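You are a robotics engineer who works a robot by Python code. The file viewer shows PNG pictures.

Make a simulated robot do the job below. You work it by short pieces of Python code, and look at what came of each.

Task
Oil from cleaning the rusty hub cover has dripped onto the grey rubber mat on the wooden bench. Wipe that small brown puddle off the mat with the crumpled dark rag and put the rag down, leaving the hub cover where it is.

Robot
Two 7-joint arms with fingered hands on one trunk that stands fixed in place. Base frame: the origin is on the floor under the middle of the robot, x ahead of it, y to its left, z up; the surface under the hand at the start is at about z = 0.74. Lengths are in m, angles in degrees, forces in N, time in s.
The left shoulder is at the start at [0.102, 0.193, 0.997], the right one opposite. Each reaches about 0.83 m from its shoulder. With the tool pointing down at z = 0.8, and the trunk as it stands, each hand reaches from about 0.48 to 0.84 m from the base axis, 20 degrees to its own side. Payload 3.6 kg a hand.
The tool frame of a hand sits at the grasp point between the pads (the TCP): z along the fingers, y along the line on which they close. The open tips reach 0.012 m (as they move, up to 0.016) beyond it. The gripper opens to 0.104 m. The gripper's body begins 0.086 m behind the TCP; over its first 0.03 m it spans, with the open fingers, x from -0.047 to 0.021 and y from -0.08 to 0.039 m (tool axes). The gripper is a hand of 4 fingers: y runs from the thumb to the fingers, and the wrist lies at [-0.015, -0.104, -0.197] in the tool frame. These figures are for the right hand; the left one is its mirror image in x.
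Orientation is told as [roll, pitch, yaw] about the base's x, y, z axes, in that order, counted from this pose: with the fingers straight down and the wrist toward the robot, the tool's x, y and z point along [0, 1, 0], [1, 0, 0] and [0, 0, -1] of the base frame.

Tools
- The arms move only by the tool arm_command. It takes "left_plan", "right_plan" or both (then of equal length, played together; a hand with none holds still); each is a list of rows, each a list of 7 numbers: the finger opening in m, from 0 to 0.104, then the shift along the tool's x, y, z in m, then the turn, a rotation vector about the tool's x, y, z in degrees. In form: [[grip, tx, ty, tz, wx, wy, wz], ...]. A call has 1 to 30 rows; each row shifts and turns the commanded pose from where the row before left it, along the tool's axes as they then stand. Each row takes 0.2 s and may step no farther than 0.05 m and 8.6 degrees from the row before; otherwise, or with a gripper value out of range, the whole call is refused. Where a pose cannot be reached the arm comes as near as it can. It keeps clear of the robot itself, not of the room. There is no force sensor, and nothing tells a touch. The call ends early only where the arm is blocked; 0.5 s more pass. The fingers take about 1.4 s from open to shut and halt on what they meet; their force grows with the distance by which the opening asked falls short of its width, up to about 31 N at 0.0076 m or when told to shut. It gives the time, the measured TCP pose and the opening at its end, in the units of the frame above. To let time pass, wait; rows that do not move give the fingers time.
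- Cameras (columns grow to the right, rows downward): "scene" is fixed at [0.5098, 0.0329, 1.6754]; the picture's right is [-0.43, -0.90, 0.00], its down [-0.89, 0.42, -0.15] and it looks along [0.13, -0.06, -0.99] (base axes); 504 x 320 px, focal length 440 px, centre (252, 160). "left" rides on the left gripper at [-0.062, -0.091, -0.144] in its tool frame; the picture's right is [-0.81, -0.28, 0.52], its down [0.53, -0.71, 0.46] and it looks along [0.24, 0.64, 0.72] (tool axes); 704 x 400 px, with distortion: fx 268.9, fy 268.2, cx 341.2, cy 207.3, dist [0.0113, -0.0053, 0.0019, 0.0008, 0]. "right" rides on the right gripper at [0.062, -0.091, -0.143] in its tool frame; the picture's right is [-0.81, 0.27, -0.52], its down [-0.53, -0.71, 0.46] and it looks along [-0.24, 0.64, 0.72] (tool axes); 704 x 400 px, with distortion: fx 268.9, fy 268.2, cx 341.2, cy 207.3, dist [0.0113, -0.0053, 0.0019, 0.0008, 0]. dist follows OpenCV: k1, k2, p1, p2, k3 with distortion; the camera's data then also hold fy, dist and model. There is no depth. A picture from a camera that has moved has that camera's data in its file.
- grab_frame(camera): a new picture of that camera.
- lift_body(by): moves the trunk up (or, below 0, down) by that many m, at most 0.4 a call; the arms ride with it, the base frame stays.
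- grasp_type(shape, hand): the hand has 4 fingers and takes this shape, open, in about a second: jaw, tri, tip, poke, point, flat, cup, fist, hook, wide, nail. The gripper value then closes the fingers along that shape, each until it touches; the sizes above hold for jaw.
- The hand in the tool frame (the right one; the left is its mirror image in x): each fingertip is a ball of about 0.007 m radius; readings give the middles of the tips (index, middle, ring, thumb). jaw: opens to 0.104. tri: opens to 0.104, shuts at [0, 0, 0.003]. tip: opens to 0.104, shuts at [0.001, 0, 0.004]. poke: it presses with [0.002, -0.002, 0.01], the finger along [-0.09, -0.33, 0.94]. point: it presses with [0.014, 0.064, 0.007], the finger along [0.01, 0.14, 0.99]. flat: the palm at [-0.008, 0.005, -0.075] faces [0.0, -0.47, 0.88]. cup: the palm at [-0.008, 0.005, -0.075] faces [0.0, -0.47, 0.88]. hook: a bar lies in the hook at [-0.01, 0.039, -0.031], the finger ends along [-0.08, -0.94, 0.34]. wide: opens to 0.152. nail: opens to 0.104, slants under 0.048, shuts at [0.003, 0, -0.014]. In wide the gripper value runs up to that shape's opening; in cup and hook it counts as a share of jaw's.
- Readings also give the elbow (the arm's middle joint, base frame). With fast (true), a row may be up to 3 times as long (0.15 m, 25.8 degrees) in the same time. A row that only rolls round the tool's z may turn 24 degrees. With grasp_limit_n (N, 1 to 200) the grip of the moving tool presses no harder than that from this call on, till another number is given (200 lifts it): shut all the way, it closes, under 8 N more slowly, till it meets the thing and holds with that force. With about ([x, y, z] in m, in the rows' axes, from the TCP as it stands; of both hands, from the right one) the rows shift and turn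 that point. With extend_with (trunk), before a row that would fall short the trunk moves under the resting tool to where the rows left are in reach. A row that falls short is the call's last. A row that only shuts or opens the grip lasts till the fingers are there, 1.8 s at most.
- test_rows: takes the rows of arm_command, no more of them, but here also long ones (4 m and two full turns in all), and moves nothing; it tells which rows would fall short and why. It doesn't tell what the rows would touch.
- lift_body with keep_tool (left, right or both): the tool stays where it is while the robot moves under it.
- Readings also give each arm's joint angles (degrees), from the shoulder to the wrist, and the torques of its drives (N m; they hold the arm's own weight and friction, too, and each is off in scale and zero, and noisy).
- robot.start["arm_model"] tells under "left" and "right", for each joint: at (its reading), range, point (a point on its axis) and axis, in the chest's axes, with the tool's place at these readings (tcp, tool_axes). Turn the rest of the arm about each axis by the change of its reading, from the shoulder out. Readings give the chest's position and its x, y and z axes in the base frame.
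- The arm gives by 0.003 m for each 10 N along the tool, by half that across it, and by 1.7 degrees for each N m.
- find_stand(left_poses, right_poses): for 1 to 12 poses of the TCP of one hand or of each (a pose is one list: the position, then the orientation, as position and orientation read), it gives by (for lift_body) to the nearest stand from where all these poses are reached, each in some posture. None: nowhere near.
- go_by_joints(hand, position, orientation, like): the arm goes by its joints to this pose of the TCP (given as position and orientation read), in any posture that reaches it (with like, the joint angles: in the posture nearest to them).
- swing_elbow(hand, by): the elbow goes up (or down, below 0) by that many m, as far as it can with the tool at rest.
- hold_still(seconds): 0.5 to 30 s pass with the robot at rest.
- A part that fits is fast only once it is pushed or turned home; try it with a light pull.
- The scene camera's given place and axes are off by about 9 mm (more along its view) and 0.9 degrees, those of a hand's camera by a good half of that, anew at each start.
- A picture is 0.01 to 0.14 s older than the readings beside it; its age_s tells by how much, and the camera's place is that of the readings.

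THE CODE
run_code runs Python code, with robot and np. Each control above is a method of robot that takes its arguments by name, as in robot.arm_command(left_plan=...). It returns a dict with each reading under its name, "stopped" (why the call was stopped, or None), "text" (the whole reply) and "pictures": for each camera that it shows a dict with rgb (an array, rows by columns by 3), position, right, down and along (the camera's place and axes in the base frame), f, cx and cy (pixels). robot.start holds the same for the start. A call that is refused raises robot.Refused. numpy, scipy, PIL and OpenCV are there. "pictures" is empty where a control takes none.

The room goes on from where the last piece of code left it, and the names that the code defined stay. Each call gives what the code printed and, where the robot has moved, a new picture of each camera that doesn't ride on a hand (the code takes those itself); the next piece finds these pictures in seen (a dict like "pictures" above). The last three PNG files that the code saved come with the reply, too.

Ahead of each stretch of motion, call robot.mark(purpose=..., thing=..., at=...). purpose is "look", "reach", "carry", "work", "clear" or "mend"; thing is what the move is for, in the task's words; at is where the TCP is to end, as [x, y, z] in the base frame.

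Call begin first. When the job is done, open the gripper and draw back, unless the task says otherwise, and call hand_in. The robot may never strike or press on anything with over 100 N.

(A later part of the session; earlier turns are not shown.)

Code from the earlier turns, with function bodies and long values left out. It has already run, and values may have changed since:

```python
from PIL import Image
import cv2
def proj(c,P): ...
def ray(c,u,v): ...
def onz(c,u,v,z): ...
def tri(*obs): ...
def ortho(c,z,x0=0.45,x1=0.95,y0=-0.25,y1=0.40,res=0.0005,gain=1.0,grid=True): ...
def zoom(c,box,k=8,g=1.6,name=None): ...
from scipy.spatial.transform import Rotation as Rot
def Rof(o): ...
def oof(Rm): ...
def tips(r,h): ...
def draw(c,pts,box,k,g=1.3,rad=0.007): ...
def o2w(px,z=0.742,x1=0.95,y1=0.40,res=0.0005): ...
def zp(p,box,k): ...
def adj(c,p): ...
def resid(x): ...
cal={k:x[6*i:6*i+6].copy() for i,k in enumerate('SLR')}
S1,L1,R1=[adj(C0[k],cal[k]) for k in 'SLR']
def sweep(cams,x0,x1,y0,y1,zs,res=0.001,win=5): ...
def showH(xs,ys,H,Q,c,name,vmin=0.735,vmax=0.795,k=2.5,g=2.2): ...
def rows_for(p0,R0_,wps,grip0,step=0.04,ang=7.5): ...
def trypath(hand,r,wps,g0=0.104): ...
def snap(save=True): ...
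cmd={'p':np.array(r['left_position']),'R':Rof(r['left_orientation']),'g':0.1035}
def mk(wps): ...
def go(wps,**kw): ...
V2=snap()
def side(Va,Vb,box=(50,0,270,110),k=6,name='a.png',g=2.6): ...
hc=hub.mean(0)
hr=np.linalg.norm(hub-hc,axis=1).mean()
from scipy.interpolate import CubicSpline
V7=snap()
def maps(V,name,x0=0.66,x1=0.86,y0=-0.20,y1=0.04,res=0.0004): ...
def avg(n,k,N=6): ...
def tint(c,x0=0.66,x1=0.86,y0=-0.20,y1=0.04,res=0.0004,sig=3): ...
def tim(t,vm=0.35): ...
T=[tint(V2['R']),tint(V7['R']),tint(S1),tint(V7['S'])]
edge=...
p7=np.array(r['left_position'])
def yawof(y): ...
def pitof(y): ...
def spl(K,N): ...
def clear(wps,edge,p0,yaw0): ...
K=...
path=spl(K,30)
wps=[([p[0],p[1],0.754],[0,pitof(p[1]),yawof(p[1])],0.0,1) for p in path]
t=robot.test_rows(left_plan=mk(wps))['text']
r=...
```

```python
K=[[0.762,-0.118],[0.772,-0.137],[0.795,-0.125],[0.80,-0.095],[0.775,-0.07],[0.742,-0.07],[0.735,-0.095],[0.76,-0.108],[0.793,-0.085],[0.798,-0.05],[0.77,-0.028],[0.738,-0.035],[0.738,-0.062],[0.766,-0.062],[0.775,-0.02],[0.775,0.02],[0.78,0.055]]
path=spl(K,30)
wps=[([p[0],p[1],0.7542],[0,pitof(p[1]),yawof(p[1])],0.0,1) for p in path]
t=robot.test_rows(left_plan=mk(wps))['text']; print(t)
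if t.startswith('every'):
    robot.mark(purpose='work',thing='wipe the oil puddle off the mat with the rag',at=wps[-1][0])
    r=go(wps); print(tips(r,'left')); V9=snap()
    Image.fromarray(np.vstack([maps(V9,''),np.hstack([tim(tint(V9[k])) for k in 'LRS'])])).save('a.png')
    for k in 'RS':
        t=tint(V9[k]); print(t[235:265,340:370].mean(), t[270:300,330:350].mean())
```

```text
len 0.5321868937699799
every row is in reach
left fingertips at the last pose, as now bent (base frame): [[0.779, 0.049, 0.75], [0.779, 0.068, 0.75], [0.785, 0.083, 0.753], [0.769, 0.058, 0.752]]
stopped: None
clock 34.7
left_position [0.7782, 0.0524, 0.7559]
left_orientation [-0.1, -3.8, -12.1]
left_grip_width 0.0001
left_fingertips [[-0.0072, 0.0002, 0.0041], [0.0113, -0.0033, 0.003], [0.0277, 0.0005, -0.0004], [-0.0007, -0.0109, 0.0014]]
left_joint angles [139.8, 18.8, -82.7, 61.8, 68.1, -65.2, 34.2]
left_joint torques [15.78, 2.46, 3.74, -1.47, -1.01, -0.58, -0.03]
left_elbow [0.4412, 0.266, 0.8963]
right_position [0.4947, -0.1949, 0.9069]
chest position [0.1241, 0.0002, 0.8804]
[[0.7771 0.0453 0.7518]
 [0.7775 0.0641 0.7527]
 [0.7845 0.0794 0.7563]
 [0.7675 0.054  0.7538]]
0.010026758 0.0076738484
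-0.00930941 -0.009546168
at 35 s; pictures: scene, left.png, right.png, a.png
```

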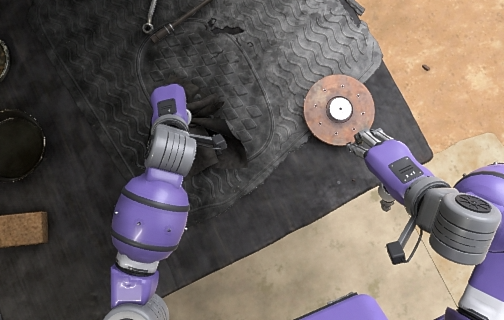

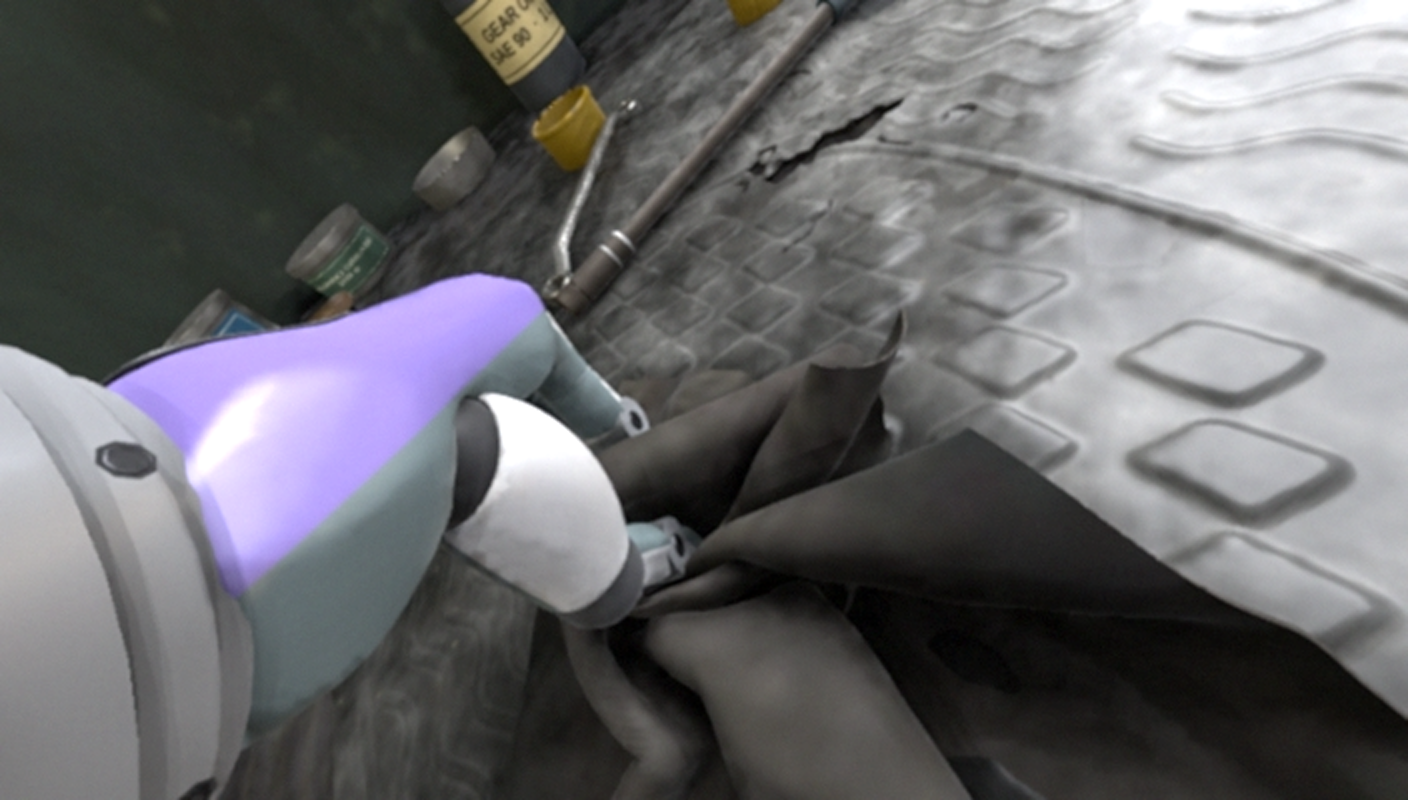

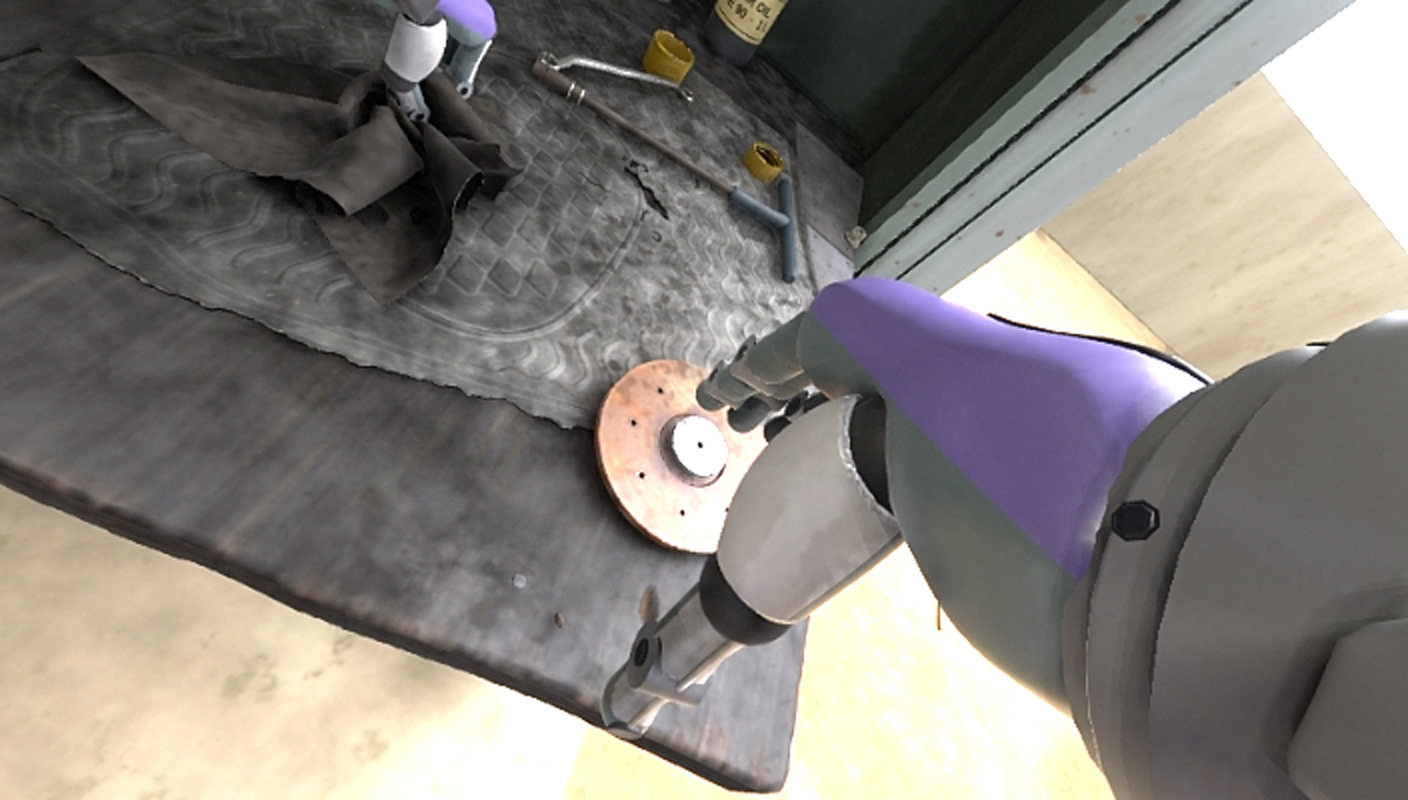

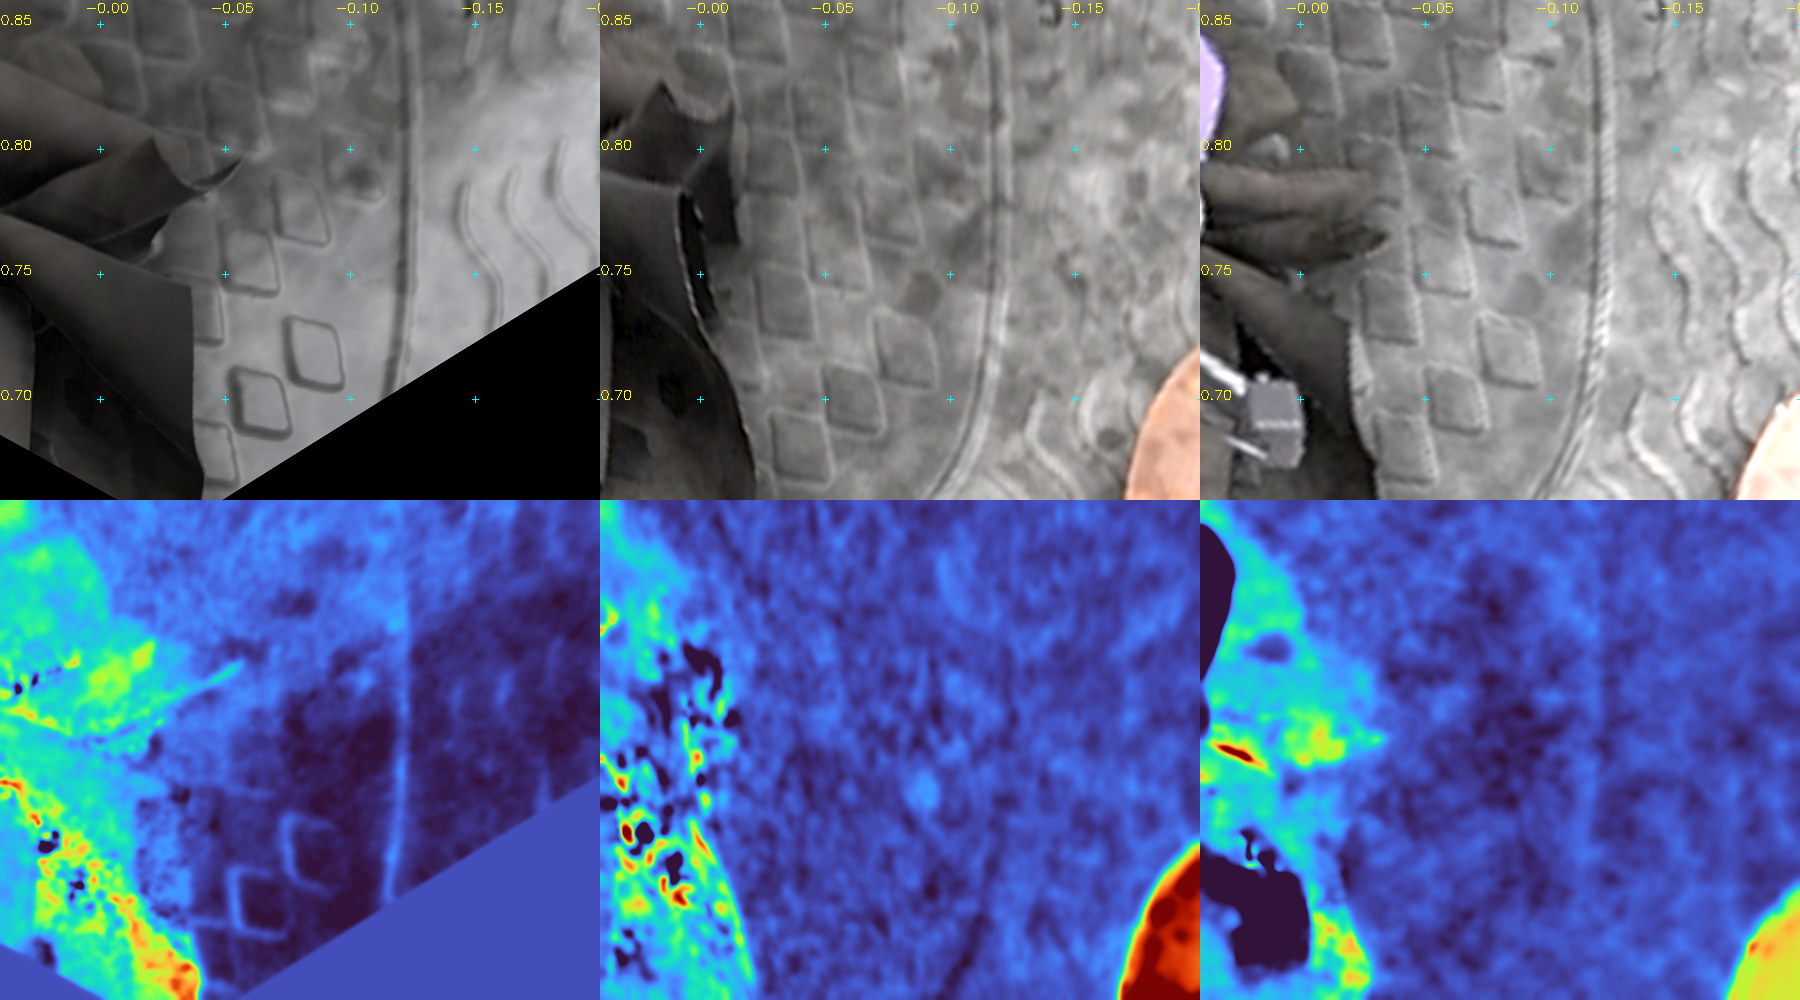

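```python
cL=avg('left','L');cR=avg('right','R');cS=avg('scene','S')
zoom(cL,(420,40,704,270),k=5,g=1.15,name='a.png')
Image.fromarray(np.hstack([zoom(V2['R'],(220,70,340,180),k=7,g=1.7),zoom(cR,(220,70,340,180),k=7,g=1.7)])).save('b.png')
Image.fromarray(np.hstack([zoom(S1,(190,45,310,155),k=7,g=1.8),zoom(cS,(190,45,310,155),k=7,g=1.8)])).save('c.png')
```

```text
at 35 s; pictures: a.png, b.png, c.png
```

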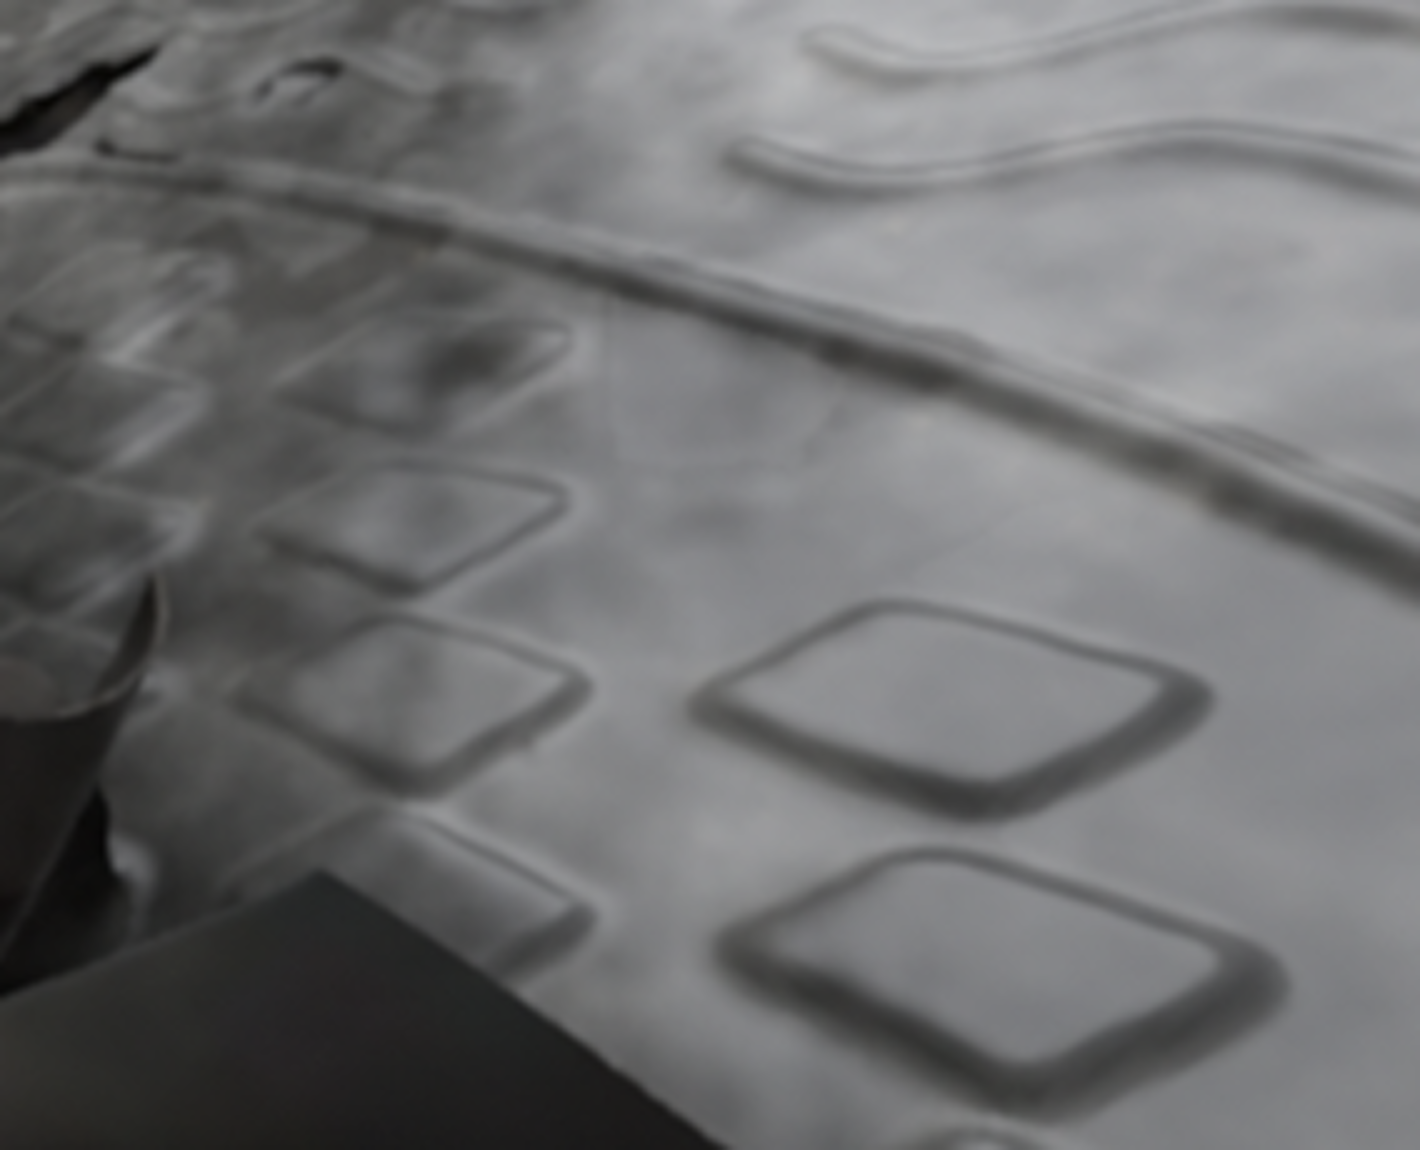

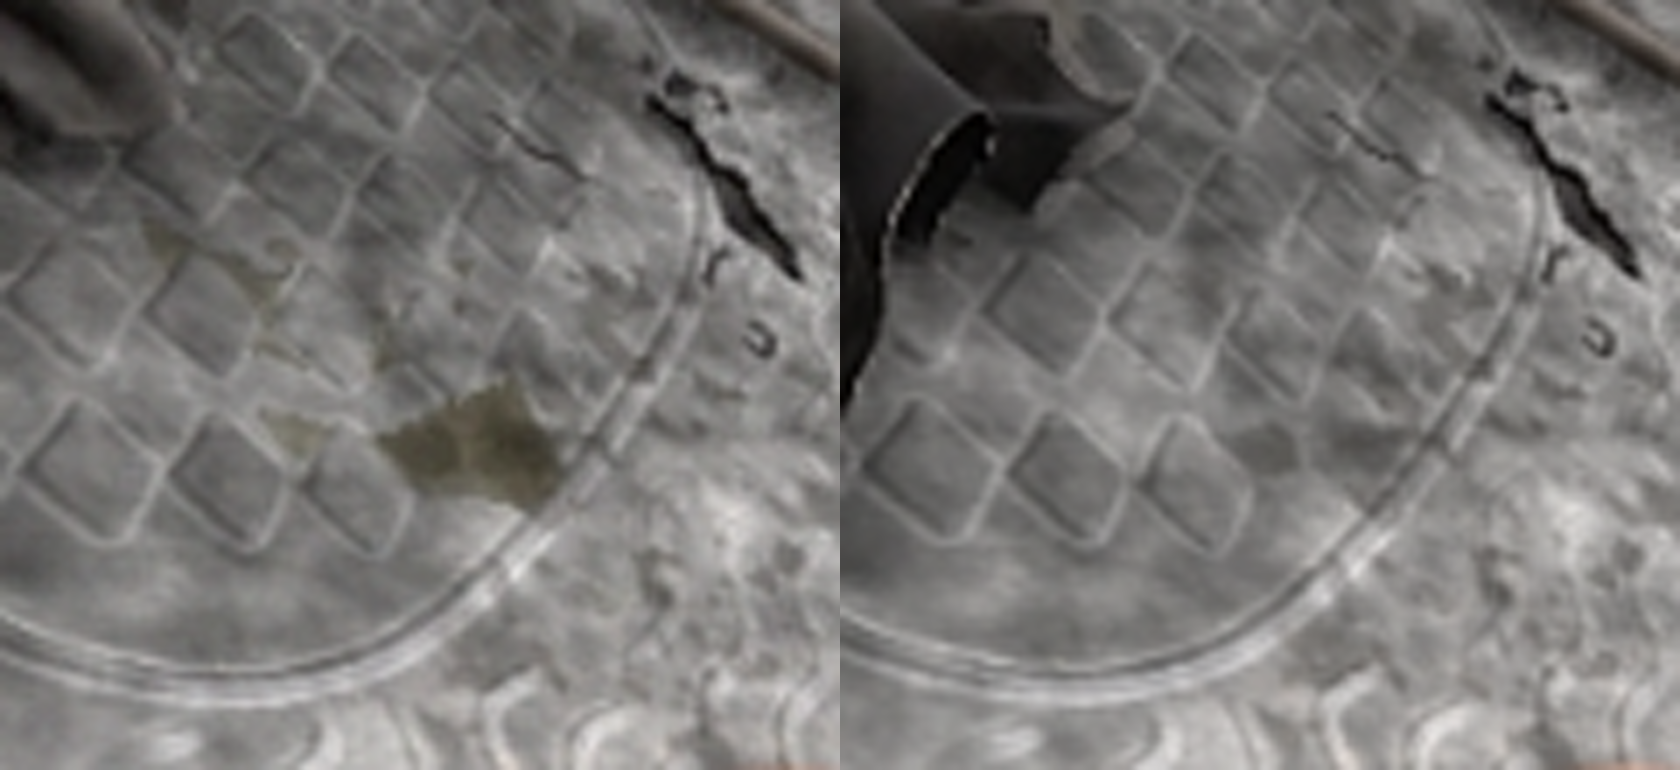

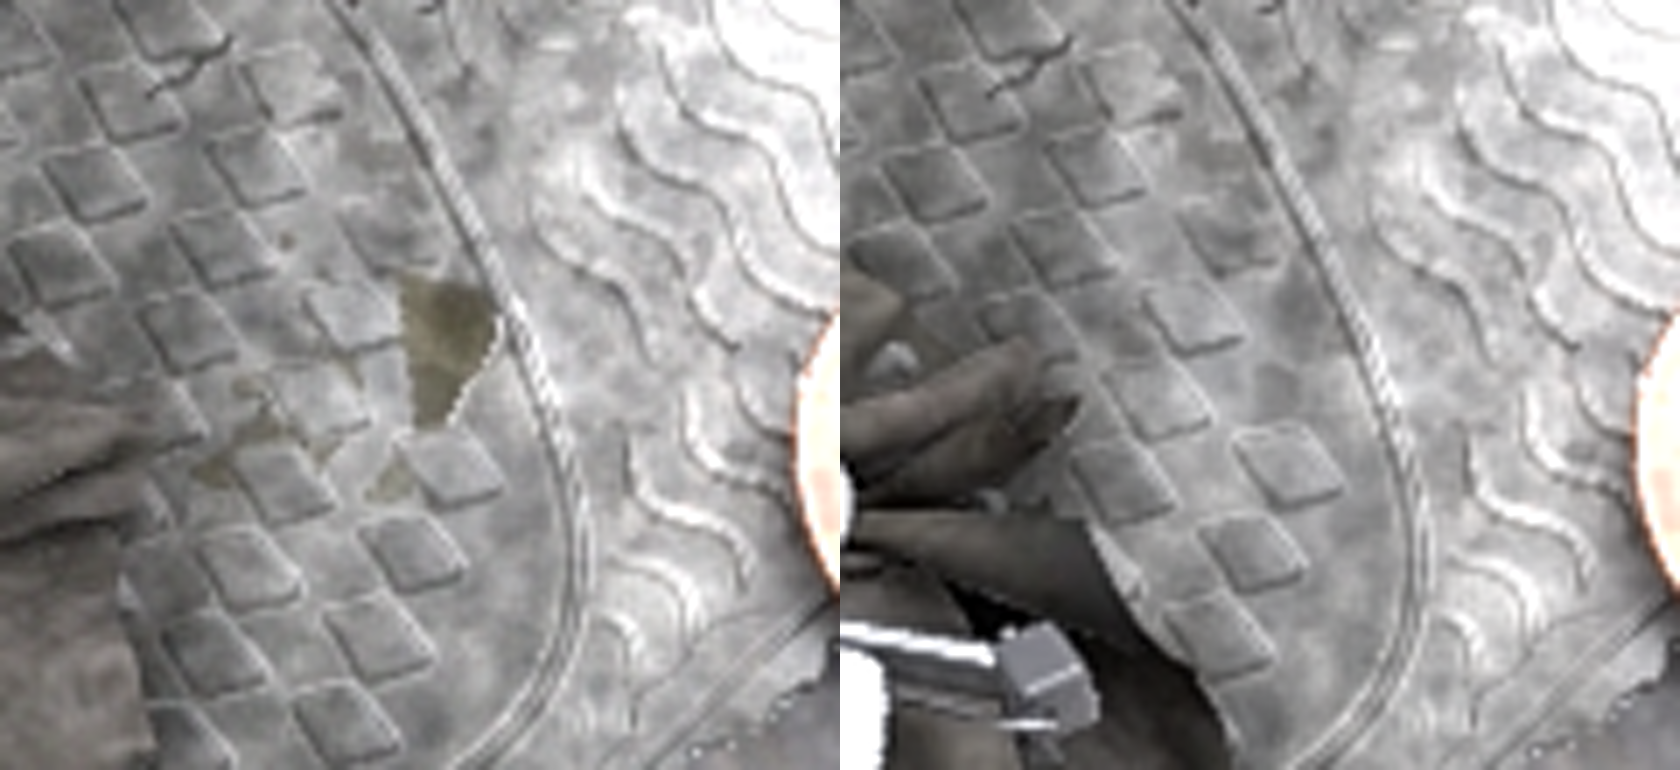

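```python
K1=[[0.77,-0.035],[0.766,-0.08],[0.768,-0.122],[0.782,-0.132],[0.798,-0.108],[0.803,-0.07],[0.79,-0.03],[0.765,-0.012],[0.74,-0.025],[0.727,-0.06],[0.735,-0.095],[0.752,-0.122],[0.768,-0.128],[0.775,-0.10],[0.768,-0.05],[0.768,0.0],[0.78,0.045]]
K2=[[0.78,0.045],[0.768,0.0],[0.752,-0.05],[0.748,-0.09],[0.762,-0.125],[0.783,-0.14],[0.80,-0.122],[0.79,-0.093],[0.766,-0.082],[0.75,-0.10],[0.762,-0.128],[0.783,-0.138],[0.795,-0.115],[0.775,-0.098],[0.762,-0.118]]
K3=K
gx=np.arange(0.82,0.695,-0.015); gy=np.arange(0.015,-0.145,-0.015); GX,GY=np.meshgrid(gx,gy,indexing='ij')
def expo(P,dt,rad):
    E=np.zeros_like(GX)
    for p in P: E+=dt*np.exp(-((GX-(p[0]-0.002))**2+(GY-(p[1]+0.01))**2)/(2*rad**2))
    return E
np.set_printoptions(precision=2)
P1=np.vstack([np.linspace([0.788,0.062],[0.77,-0.035],50),spl(K1,300)]);P2=spl(K2,300);P3=spl(K3,300)
for rad in (0.015,0.03):
    print('y',np.round(gy,3)); E1=expo(P1,.02,rad); E=E1+expo(P2,.02,rad)+expo(P3,.02,rad)
    for x_,a,b in zip(gx,E1,E): print('%.3f'%x_,a,b)
np.set_printoptions(precision=4)
```

```text
len 0.5802346789528583
len 0.45538808239799355
len 0.5401206698232193
y [ 0.01  0.   -0.01 -0.03 -0.04 -0.06 -0.07 -0.09 -0.1  -0.12 -0.14]
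0.820 [0.01 0.02 0.04 0.09 0.13 0.16 0.16 0.13 0.09 0.04 0.01] [0.01 0.02 0.07 0.16 0.25 0.32 0.38 0.44 0.43 0.29 0.12]
0.805 [0.09 0.13 0.22 0.31 0.37 0.4  0.4  0.38 0.32 0.21 0.08] [0.16 0.21 0.38 0.61 0.8  0.98 1.24 1.46 1.47 1.14 0.55]
0.790 [0.42 0.51 0.61 0.62 0.58 0.56 0.56 0.6  0.66 0.54 0.23] [0.81 0.9  1.13 1.28 1.34 1.59 2.06 2.39 2.49 2.24 1.27]
0.775 [0.83 1.03 1.07 0.92 0.79 0.73 0.73 0.81 0.97 0.84 0.37] [1.67 1.89 2.06 1.93 1.83 2.04 2.43 2.74 2.92 2.77 1.63]
0.760 [0.72 1.01 1.04 0.85 0.72 0.68 0.7  0.82 0.97 0.79 0.32] [1.44 1.91 2.16 2.03 2.04 2.26 2.48 2.81 2.93 2.42 1.24]
0.745 [0.3  0.56 0.66 0.56 0.46 0.44 0.51 0.62 0.65 0.45 0.16] [0.57 1.03 1.46 1.6  1.77 2.01 2.15 2.31 2.09 1.34 0.53]
0.730 [0.08 0.22 0.38 0.43 0.43 0.43 0.44 0.42 0.32 0.17 0.05] [0.13 0.38 0.75 1.05 1.25 1.37 1.39 1.28 0.9  0.42 0.12]
0.715 [0.01 0.06 0.15 0.24 0.29 0.29 0.25 0.18 0.1  0.04 0.01] [0.02 0.09 0.26 0.44 0.55 0.58 0.54 0.41 0.22 0.07 0.02]
0.700 [0.   0.01 0.03 0.06 0.08 0.08 0.06 0.03 0.01 0.   0.  ] [0.   0.01 0.04 0.09 0.12 0.12 0.1  0.06 0.03 0.01 0.  ]
y [ 0.01  0.   -0.01 -0.03 -0.04 -0.06 -0.07 -0.09 -0.1  -0.12 -0.14]
0.820 [0.57 0.66 0.75 0.83 0.88 0.91 0.91 0.86 0.75 0.58 0.39] [1.1  1.29 1.53 1.82 2.16 2.52 2.83 2.97 2.82 2.36 1.69]
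0.805 [1.07 1.22 1.34 1.42 1.46 1.47 1.46 1.4  1.25 0.99 0.68] [2.09 2.41 2.77 3.18 3.65 4.15 4.61 4.82 4.6  3.87 2.79]
0.790 [1.61 1.82 1.96 2.02 2.02 2.01 1.99 1.93 1.75 1.41 0.97] [3.18 3.66 4.14 4.64 5.18 5.78 6.32 6.57 6.24 5.25 3.79]
0.775 [1.93 2.21 2.38 2.42 2.38 2.34 2.32 2.26 2.06 1.67 1.15] [3.88 4.53 5.13 5.7  6.27 6.88 7.41 7.59 7.14 5.95 4.27]
0.760 [1.88 2.2  2.39 2.43 2.39 2.34 2.32 2.26 2.05 1.65 1.13] [3.81 4.58 5.28 5.91 6.49 7.04 7.46 7.5  6.92 5.67 4.  ]
0.745 [1.48 1.8  2.01 2.09 2.08 2.04 2.01 1.94 1.73 1.37 0.93] [3.03 3.8  4.54 5.2  5.76 6.21 6.47 6.35 5.71 4.55 3.13]
0.730 [0.97 1.24 1.44 1.55 1.58 1.56 1.52 1.43 1.25 0.96 0.63] [1.98 2.62 3.28 3.87 4.36 4.69 4.8  4.58 3.98 3.07 2.04]
0.715 [0.53 0.72 0.89 1.   1.05 1.05 1.01 0.91 0.76 0.56 0.36] [1.07 1.51 1.99 2.44 2.79 3.   3.01 2.79 2.34 1.73 1.11]
0.700 [0.24 0.36 0.47 0.55 0.6  0.6  0.57 0.5  0.4  0.28 0.17] [0.48 0.73 1.02 1.29 1.5  1.61 1.58 1.42 1.15 0.81 0.5 ]
at 35 s; pictures: none, as the robot has not moved
```

```python
K4=[[0.78,0.055],[0.772,0.01],[0.776,-0.035],[0.786,-0.07],[0.772,-0.094],[0.748,-0.088],[0.733,-0.065],[0.742,-0.04],[0.765,-0.042],[0.772,-0.064],[0.756,-0.076],[0.746,-0.055],[0.752,-0.02],[0.765,0.02],[0.78,0.065]]
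path=spl(K4,30)
wps=[([p[0],p[1],0.7542],[0,pitof(p[1]),yawof(p[1])],0.0,1) for p in path]
wps[-2][0][2]=0.7555; wps[-1][0][2]=0.757
t=robot.test_rows(left_plan=mk(wps))['text']; print(t)
if t.startswith('every'):
    robot.mark(purpose='work',thing='wipe the oil puddle off the mat with the rag',at=wps[-1][0])
    r=go(wps); print(tips(r,'left')); V10=snap()
    Image.fromarray(np.vstack([maps(V10,''),np.hstack([tim(tint(V10[k])) for k in 'LRS'])])).save('a.png')
```

```text
len 0.4550475936493863
every row is in reach
left fingertips at the last pose, as now bent (base frame): [[0.779, 0.059, 0.752], [0.779, 0.078, 0.753], [0.785, 0.093, 0.756], [0.768, 0.068, 0.754]]
stopped: None
clock 41.1
left_position [0.7789, 0.0667, 0.756]
left_orientation [0.0, -3.7, -12.2]
left_grip_width 0.0001
left_fingertips [[-0.0072, 0.0002, 0.0041], [0.0113, -0.0033, 0.003], [0.0277, 0.0005, -0.0004], [-0.0007, -0.0109, 0.0014]]
left_joint angles [140.4, 20.5, -83.5, 62.7, 69.4, -64.9, 33.3]
left_joint torques [19.04, 1.66, 5.39, -0.55, -0.78, 0.19, 0.1]
left_elbow [0.44, 0.2753, 0.8959]
right_position [0.495, -0.1947, 0.9068]
chest position [0.1249, -0.0003, 0.8791]
[[0.7778 0.0596 0.7519]
 [0.7783 0.0784 0.7528]
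 [0.7852 0.0937 0.7564]
 [0.7682 0.0683 0.7539]]
at 41 s; pictures: scene, left.png, right.png, a.png
```

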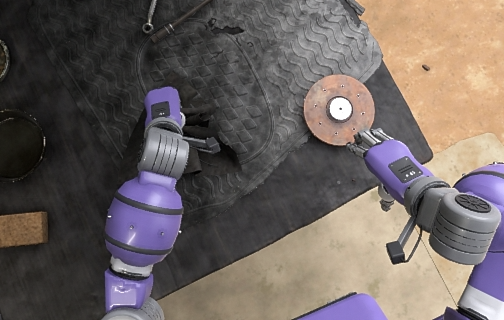

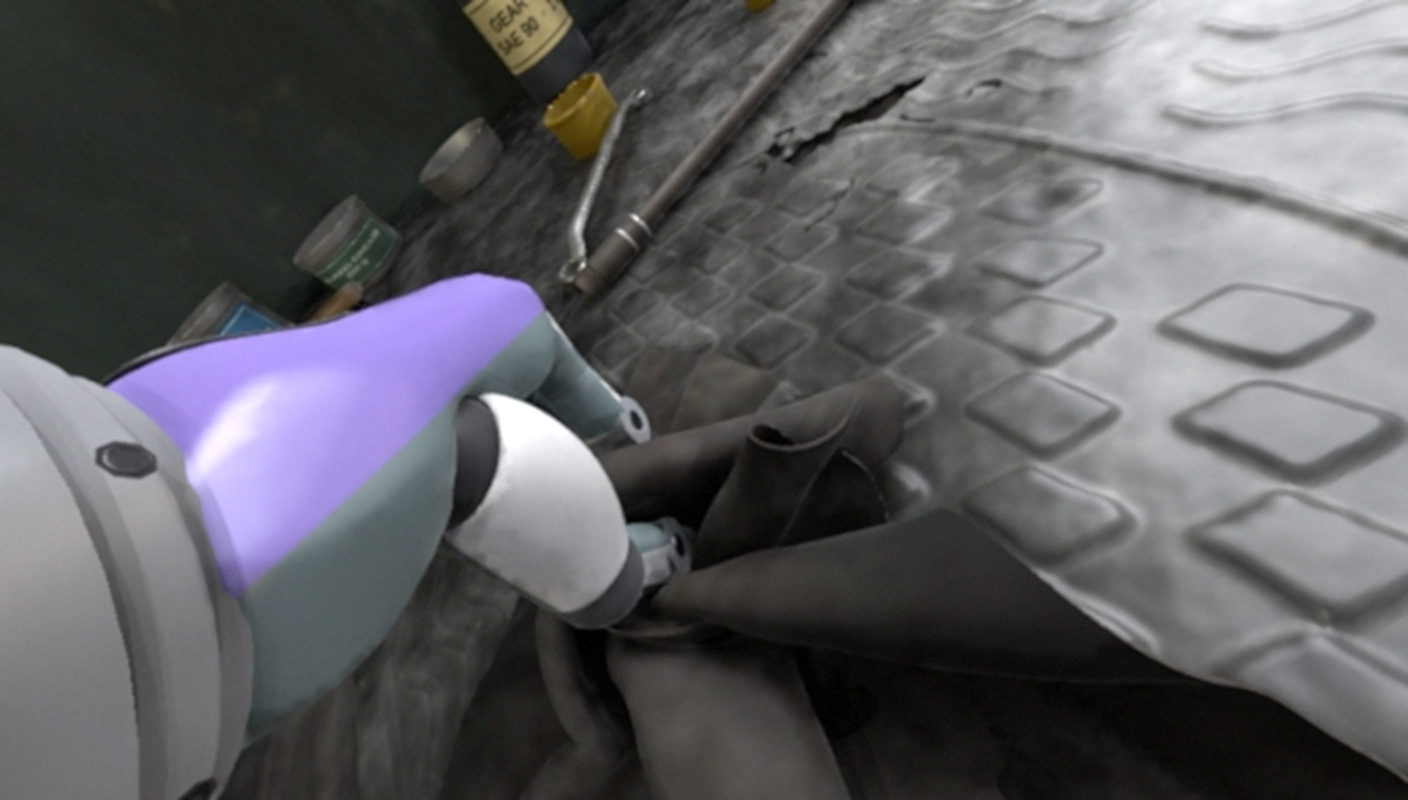

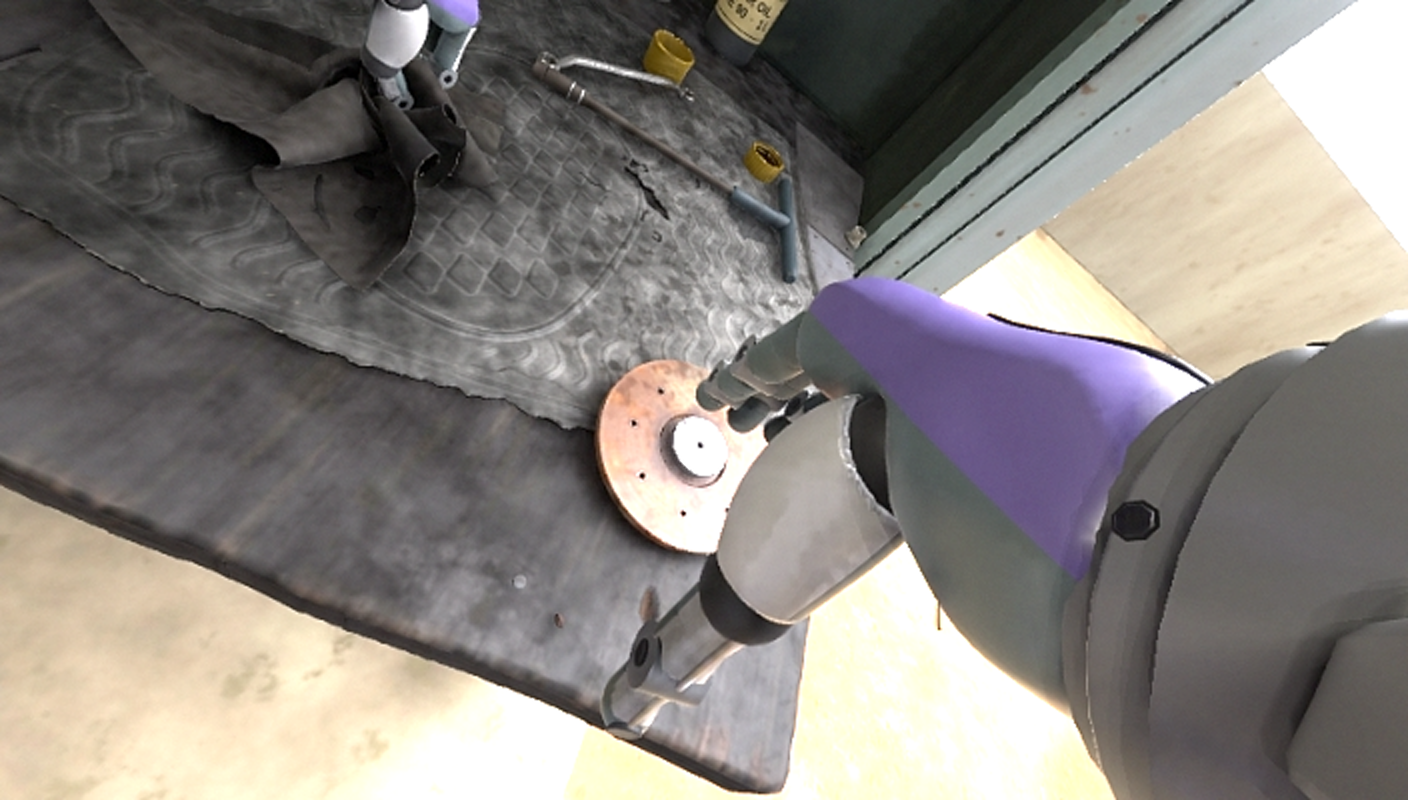

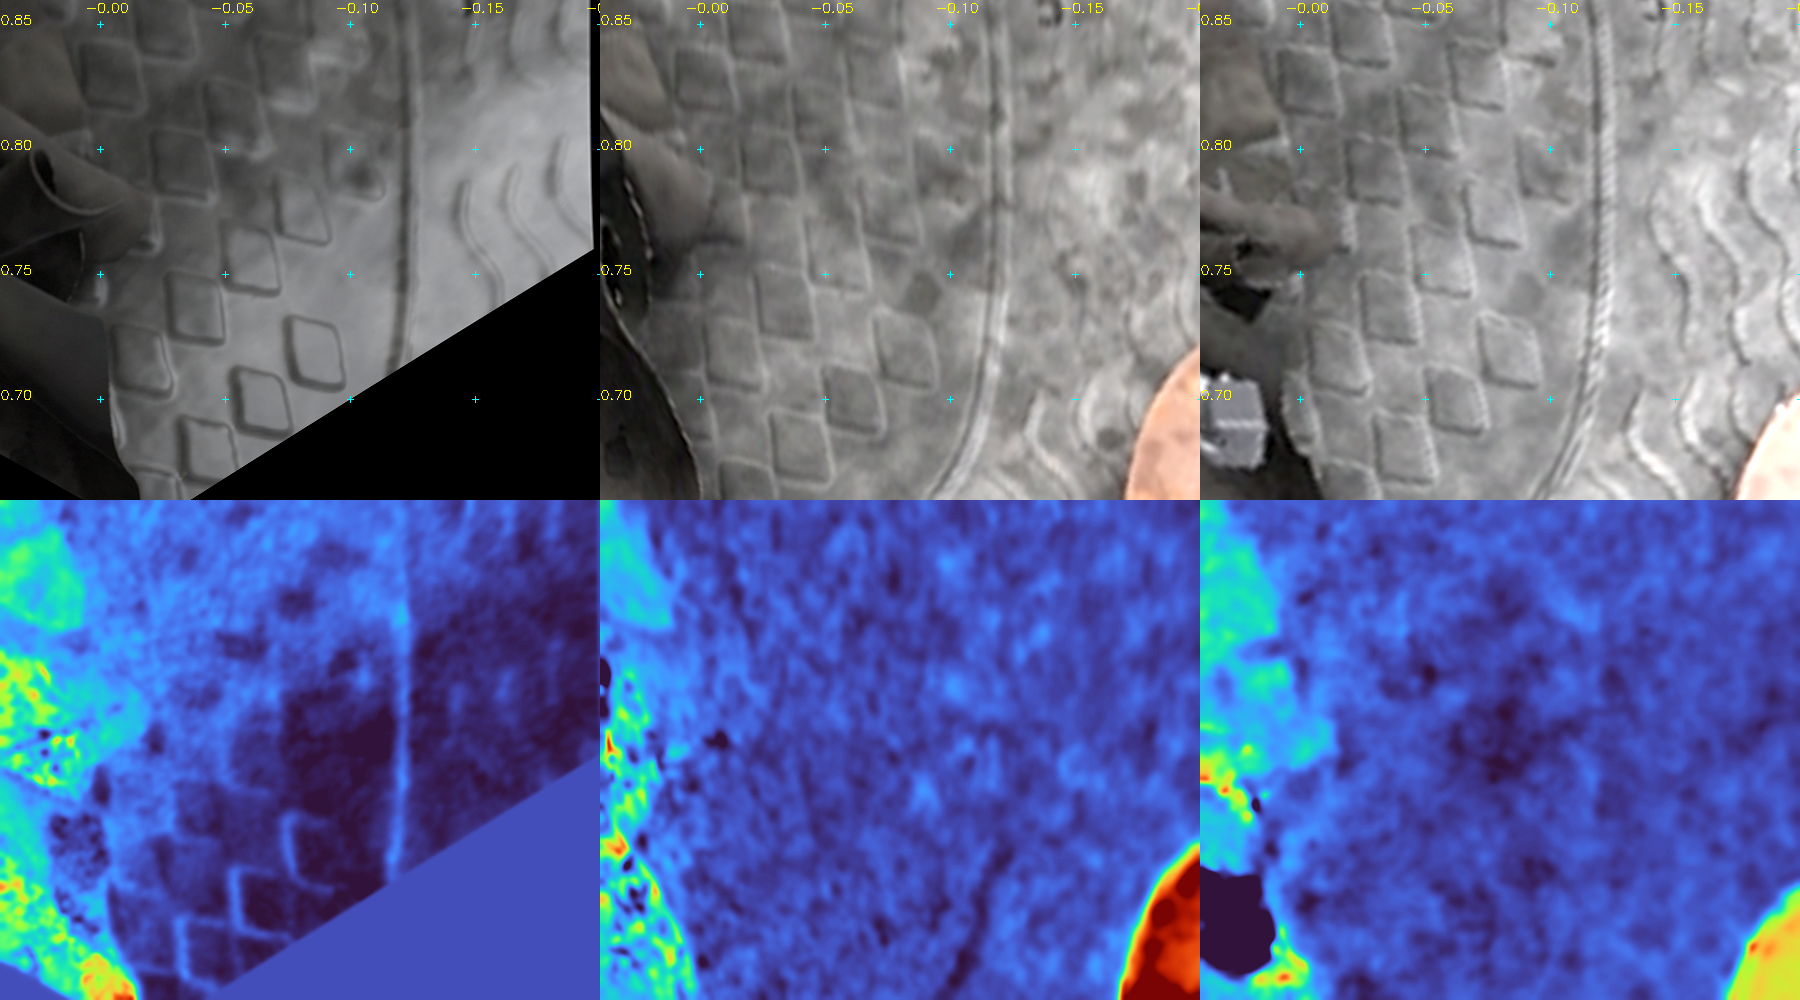

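```python
p=cmd['p'].copy(); o=list(oof(cmd['R']))
robot.mark(purpose='clear',thing='crumpled dark rag',at=[p[0]-0.01,p[1]+0.005,0.85])
rows=[[0.06,0,0,0,0,0,0]]
cmd['g']=0.06
w=[(p+[0,0,0.008],o,0.075,1),(p+[0,0,0.024],o,0.09,1),(p+[-0.002,0.001,0.048],o,0.104,1),(p+[-0.005,0.003,0.073],o,0.104,1),(p+[-0.01,0.005,0.093],o,0.104,1)]
rows+=mk(w)
r=robot.arm_command(left_plan=rows); print(r['text'])
cmd['p']=np.array(w[-1][0]); cmd['g']=0.104
V11=snap()
```

```text
clock: 43.9
left_position: [0.7683, 0.0698, 0.8493]
left_orientation: [0.2, -3.7, -12.1]
left_grip_width: 0.0936
left_shape: jaw
left_fingertips: [[-0.0059, 0.058, 0.0027], [0.0104, 0.0578, 0.0032], [0.0281, 0.0586, 0.0001], [0.0001, -0.0594, 0.0011]]
left_joint angles: [148.5, 18.5, -79.6, 57.6, 74.1, -73.2, 28.2]
left_joint torques: [19.24, 0.1, 5.43, -0.16, -0.23, 0.71, 0.16]
left_elbow: [0.4324, 0.2651, 0.944]
right_position: [0.495, -0.1947, 0.9075]
right_orientation: [0.0, 0.0, 0.0]
right_grip_width: 0.1037
right_shape: jaw
right_fingertips: [[0.0062, 0.0582, 0.0033], [-0.0107, 0.0595, 0.0045], [-0.0284, 0.0591, 0.0], [-0.0002, -0.0589, 0.0022]]
right_joint angles: [143.2, 51.8, -47.0, 121.0, -95.6, 115.5, -118.7]
right_joint torques: [12.79, -1.2, 5.25, -1.74, -0.64, -0.42, 0.06]
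right_elbow: [0.3432, -0.4235, 0.9159]
left joints allow a turn about the tool's z of: [40.0, -60.0]
trunk travel left (down, up): [-0.105, 0.431]
chest position: [0.1242, 0.0006, 0.8807]
chest axes: [[0.709, 0.0, -0.7052], [0.0, 1.0, 0.0], [0.7052, 0.0, 0.709]]
at 46 s; pictures: scene, left.png, right.png
```

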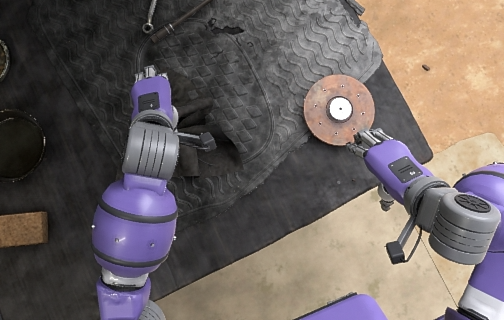

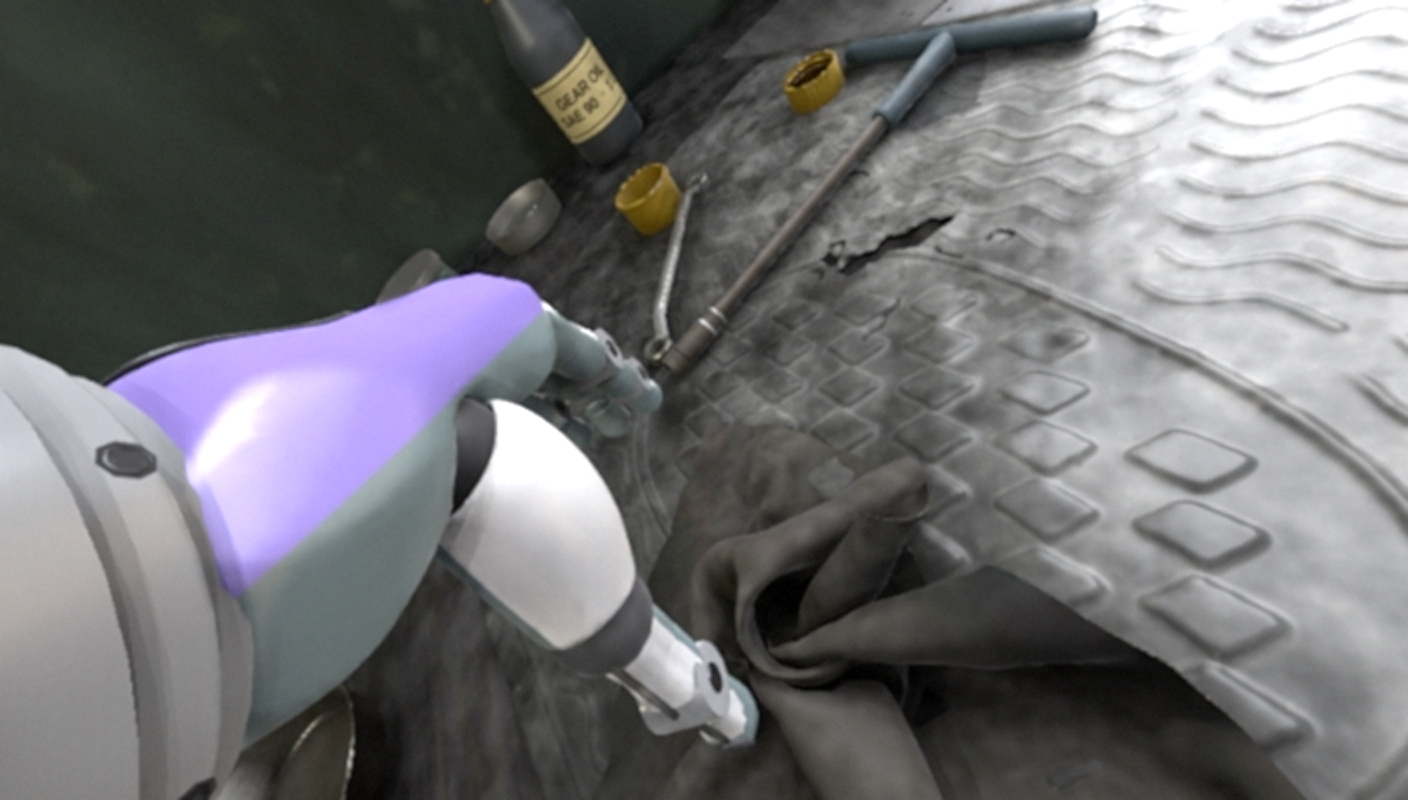

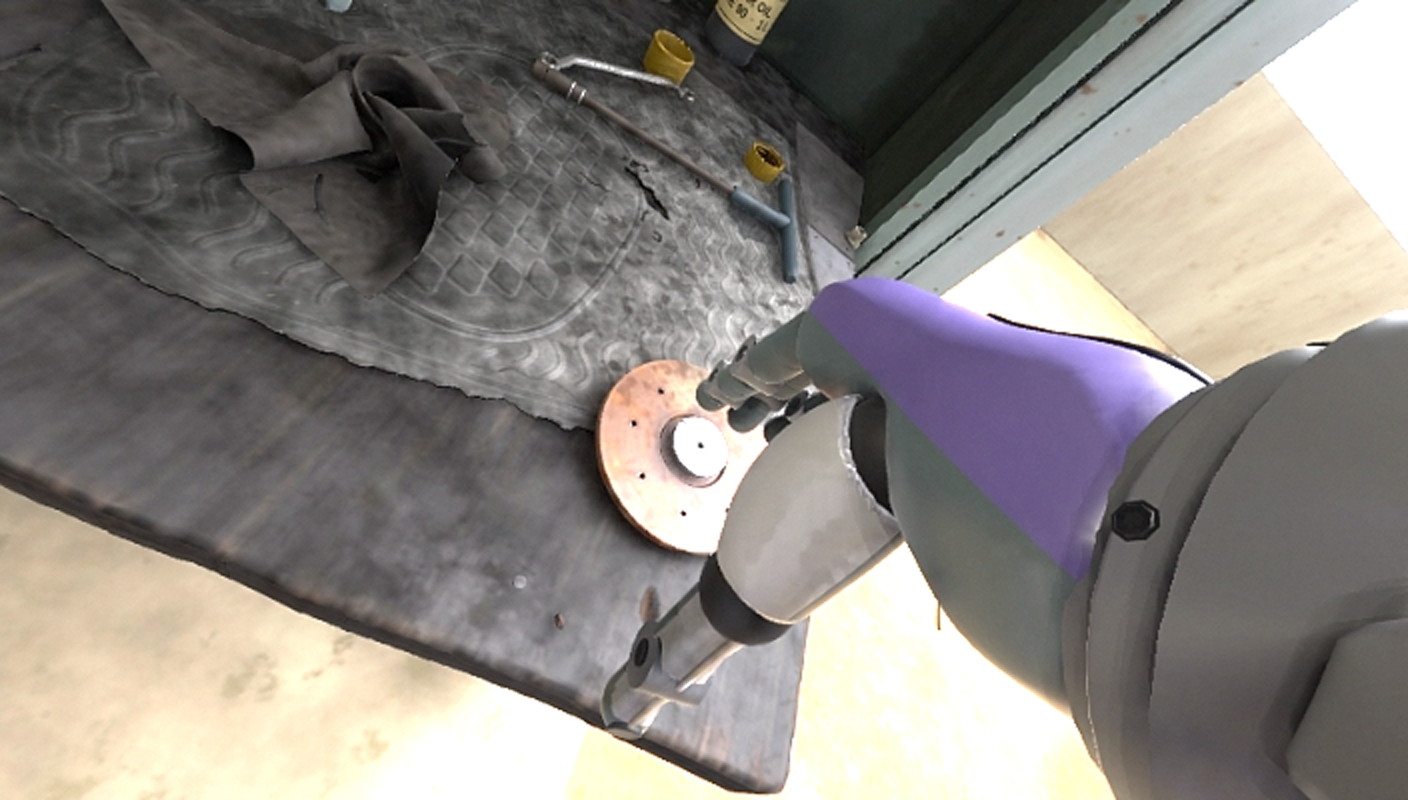

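```python
end=[0.57,0.25,0.90]
w=[([0.755,0.082,0.86],[0,-3.6,-11.3],0.104,1),([0.59,0.232,0.898],[0,-3,-1],0.104,6),(end,[0,-3,0],0.104,1)]
t=robot.test_rows(left_plan=mk(w))['text']; print(t)
if t.startswith('every'):
    robot.mark(purpose='clear',thing='crumpled dark rag',at=end)
    r=go(w); V12=snap()
    Image.fromarray(np.vstack([zoom(S1,(0,0,504,320),k=2.5,g=1.7),zoom(avg('scene','S'),(0,0,504,320),k=2.5,g=1.7)])).save('a.png')
```

```text
every row is in reach
left fingertips at the last pose, as now bent (base frame): [[0.629, 0.245, 0.9], [0.629, 0.262, 0.899], [0.63, 0.279, 0.903], [0.511, 0.251, 0.896]]
stopped: None
clock 50.0
left_position [0.5697, 0.2519, 0.9008]
left_orientation [0.1, -3.0, 0.0]
left_grip_width 0.0941
left_fingertips [[-0.006, 0.0593, 0.002], [0.0112, 0.059, 0.0047], [0.0281, 0.0603, 0.0003], [0.0001, -0.0594, 0.0011]]
left_joint angles [153.6, 61.2, -69.7, 109.4, 81.0, -94.8, 46.0]
left_joint torques [12.24, -2.2, 5.43, -1.44, -0.62, 0.55, 0.2]
left_elbow [0.2974, 0.45, 0.9372]
right_position [0.495, -0.1948, 0.9075]
chest position [0.1235, -0.0, 0.8824]
at 53 s; pictures: scene, left.png, right.png, a.png
```

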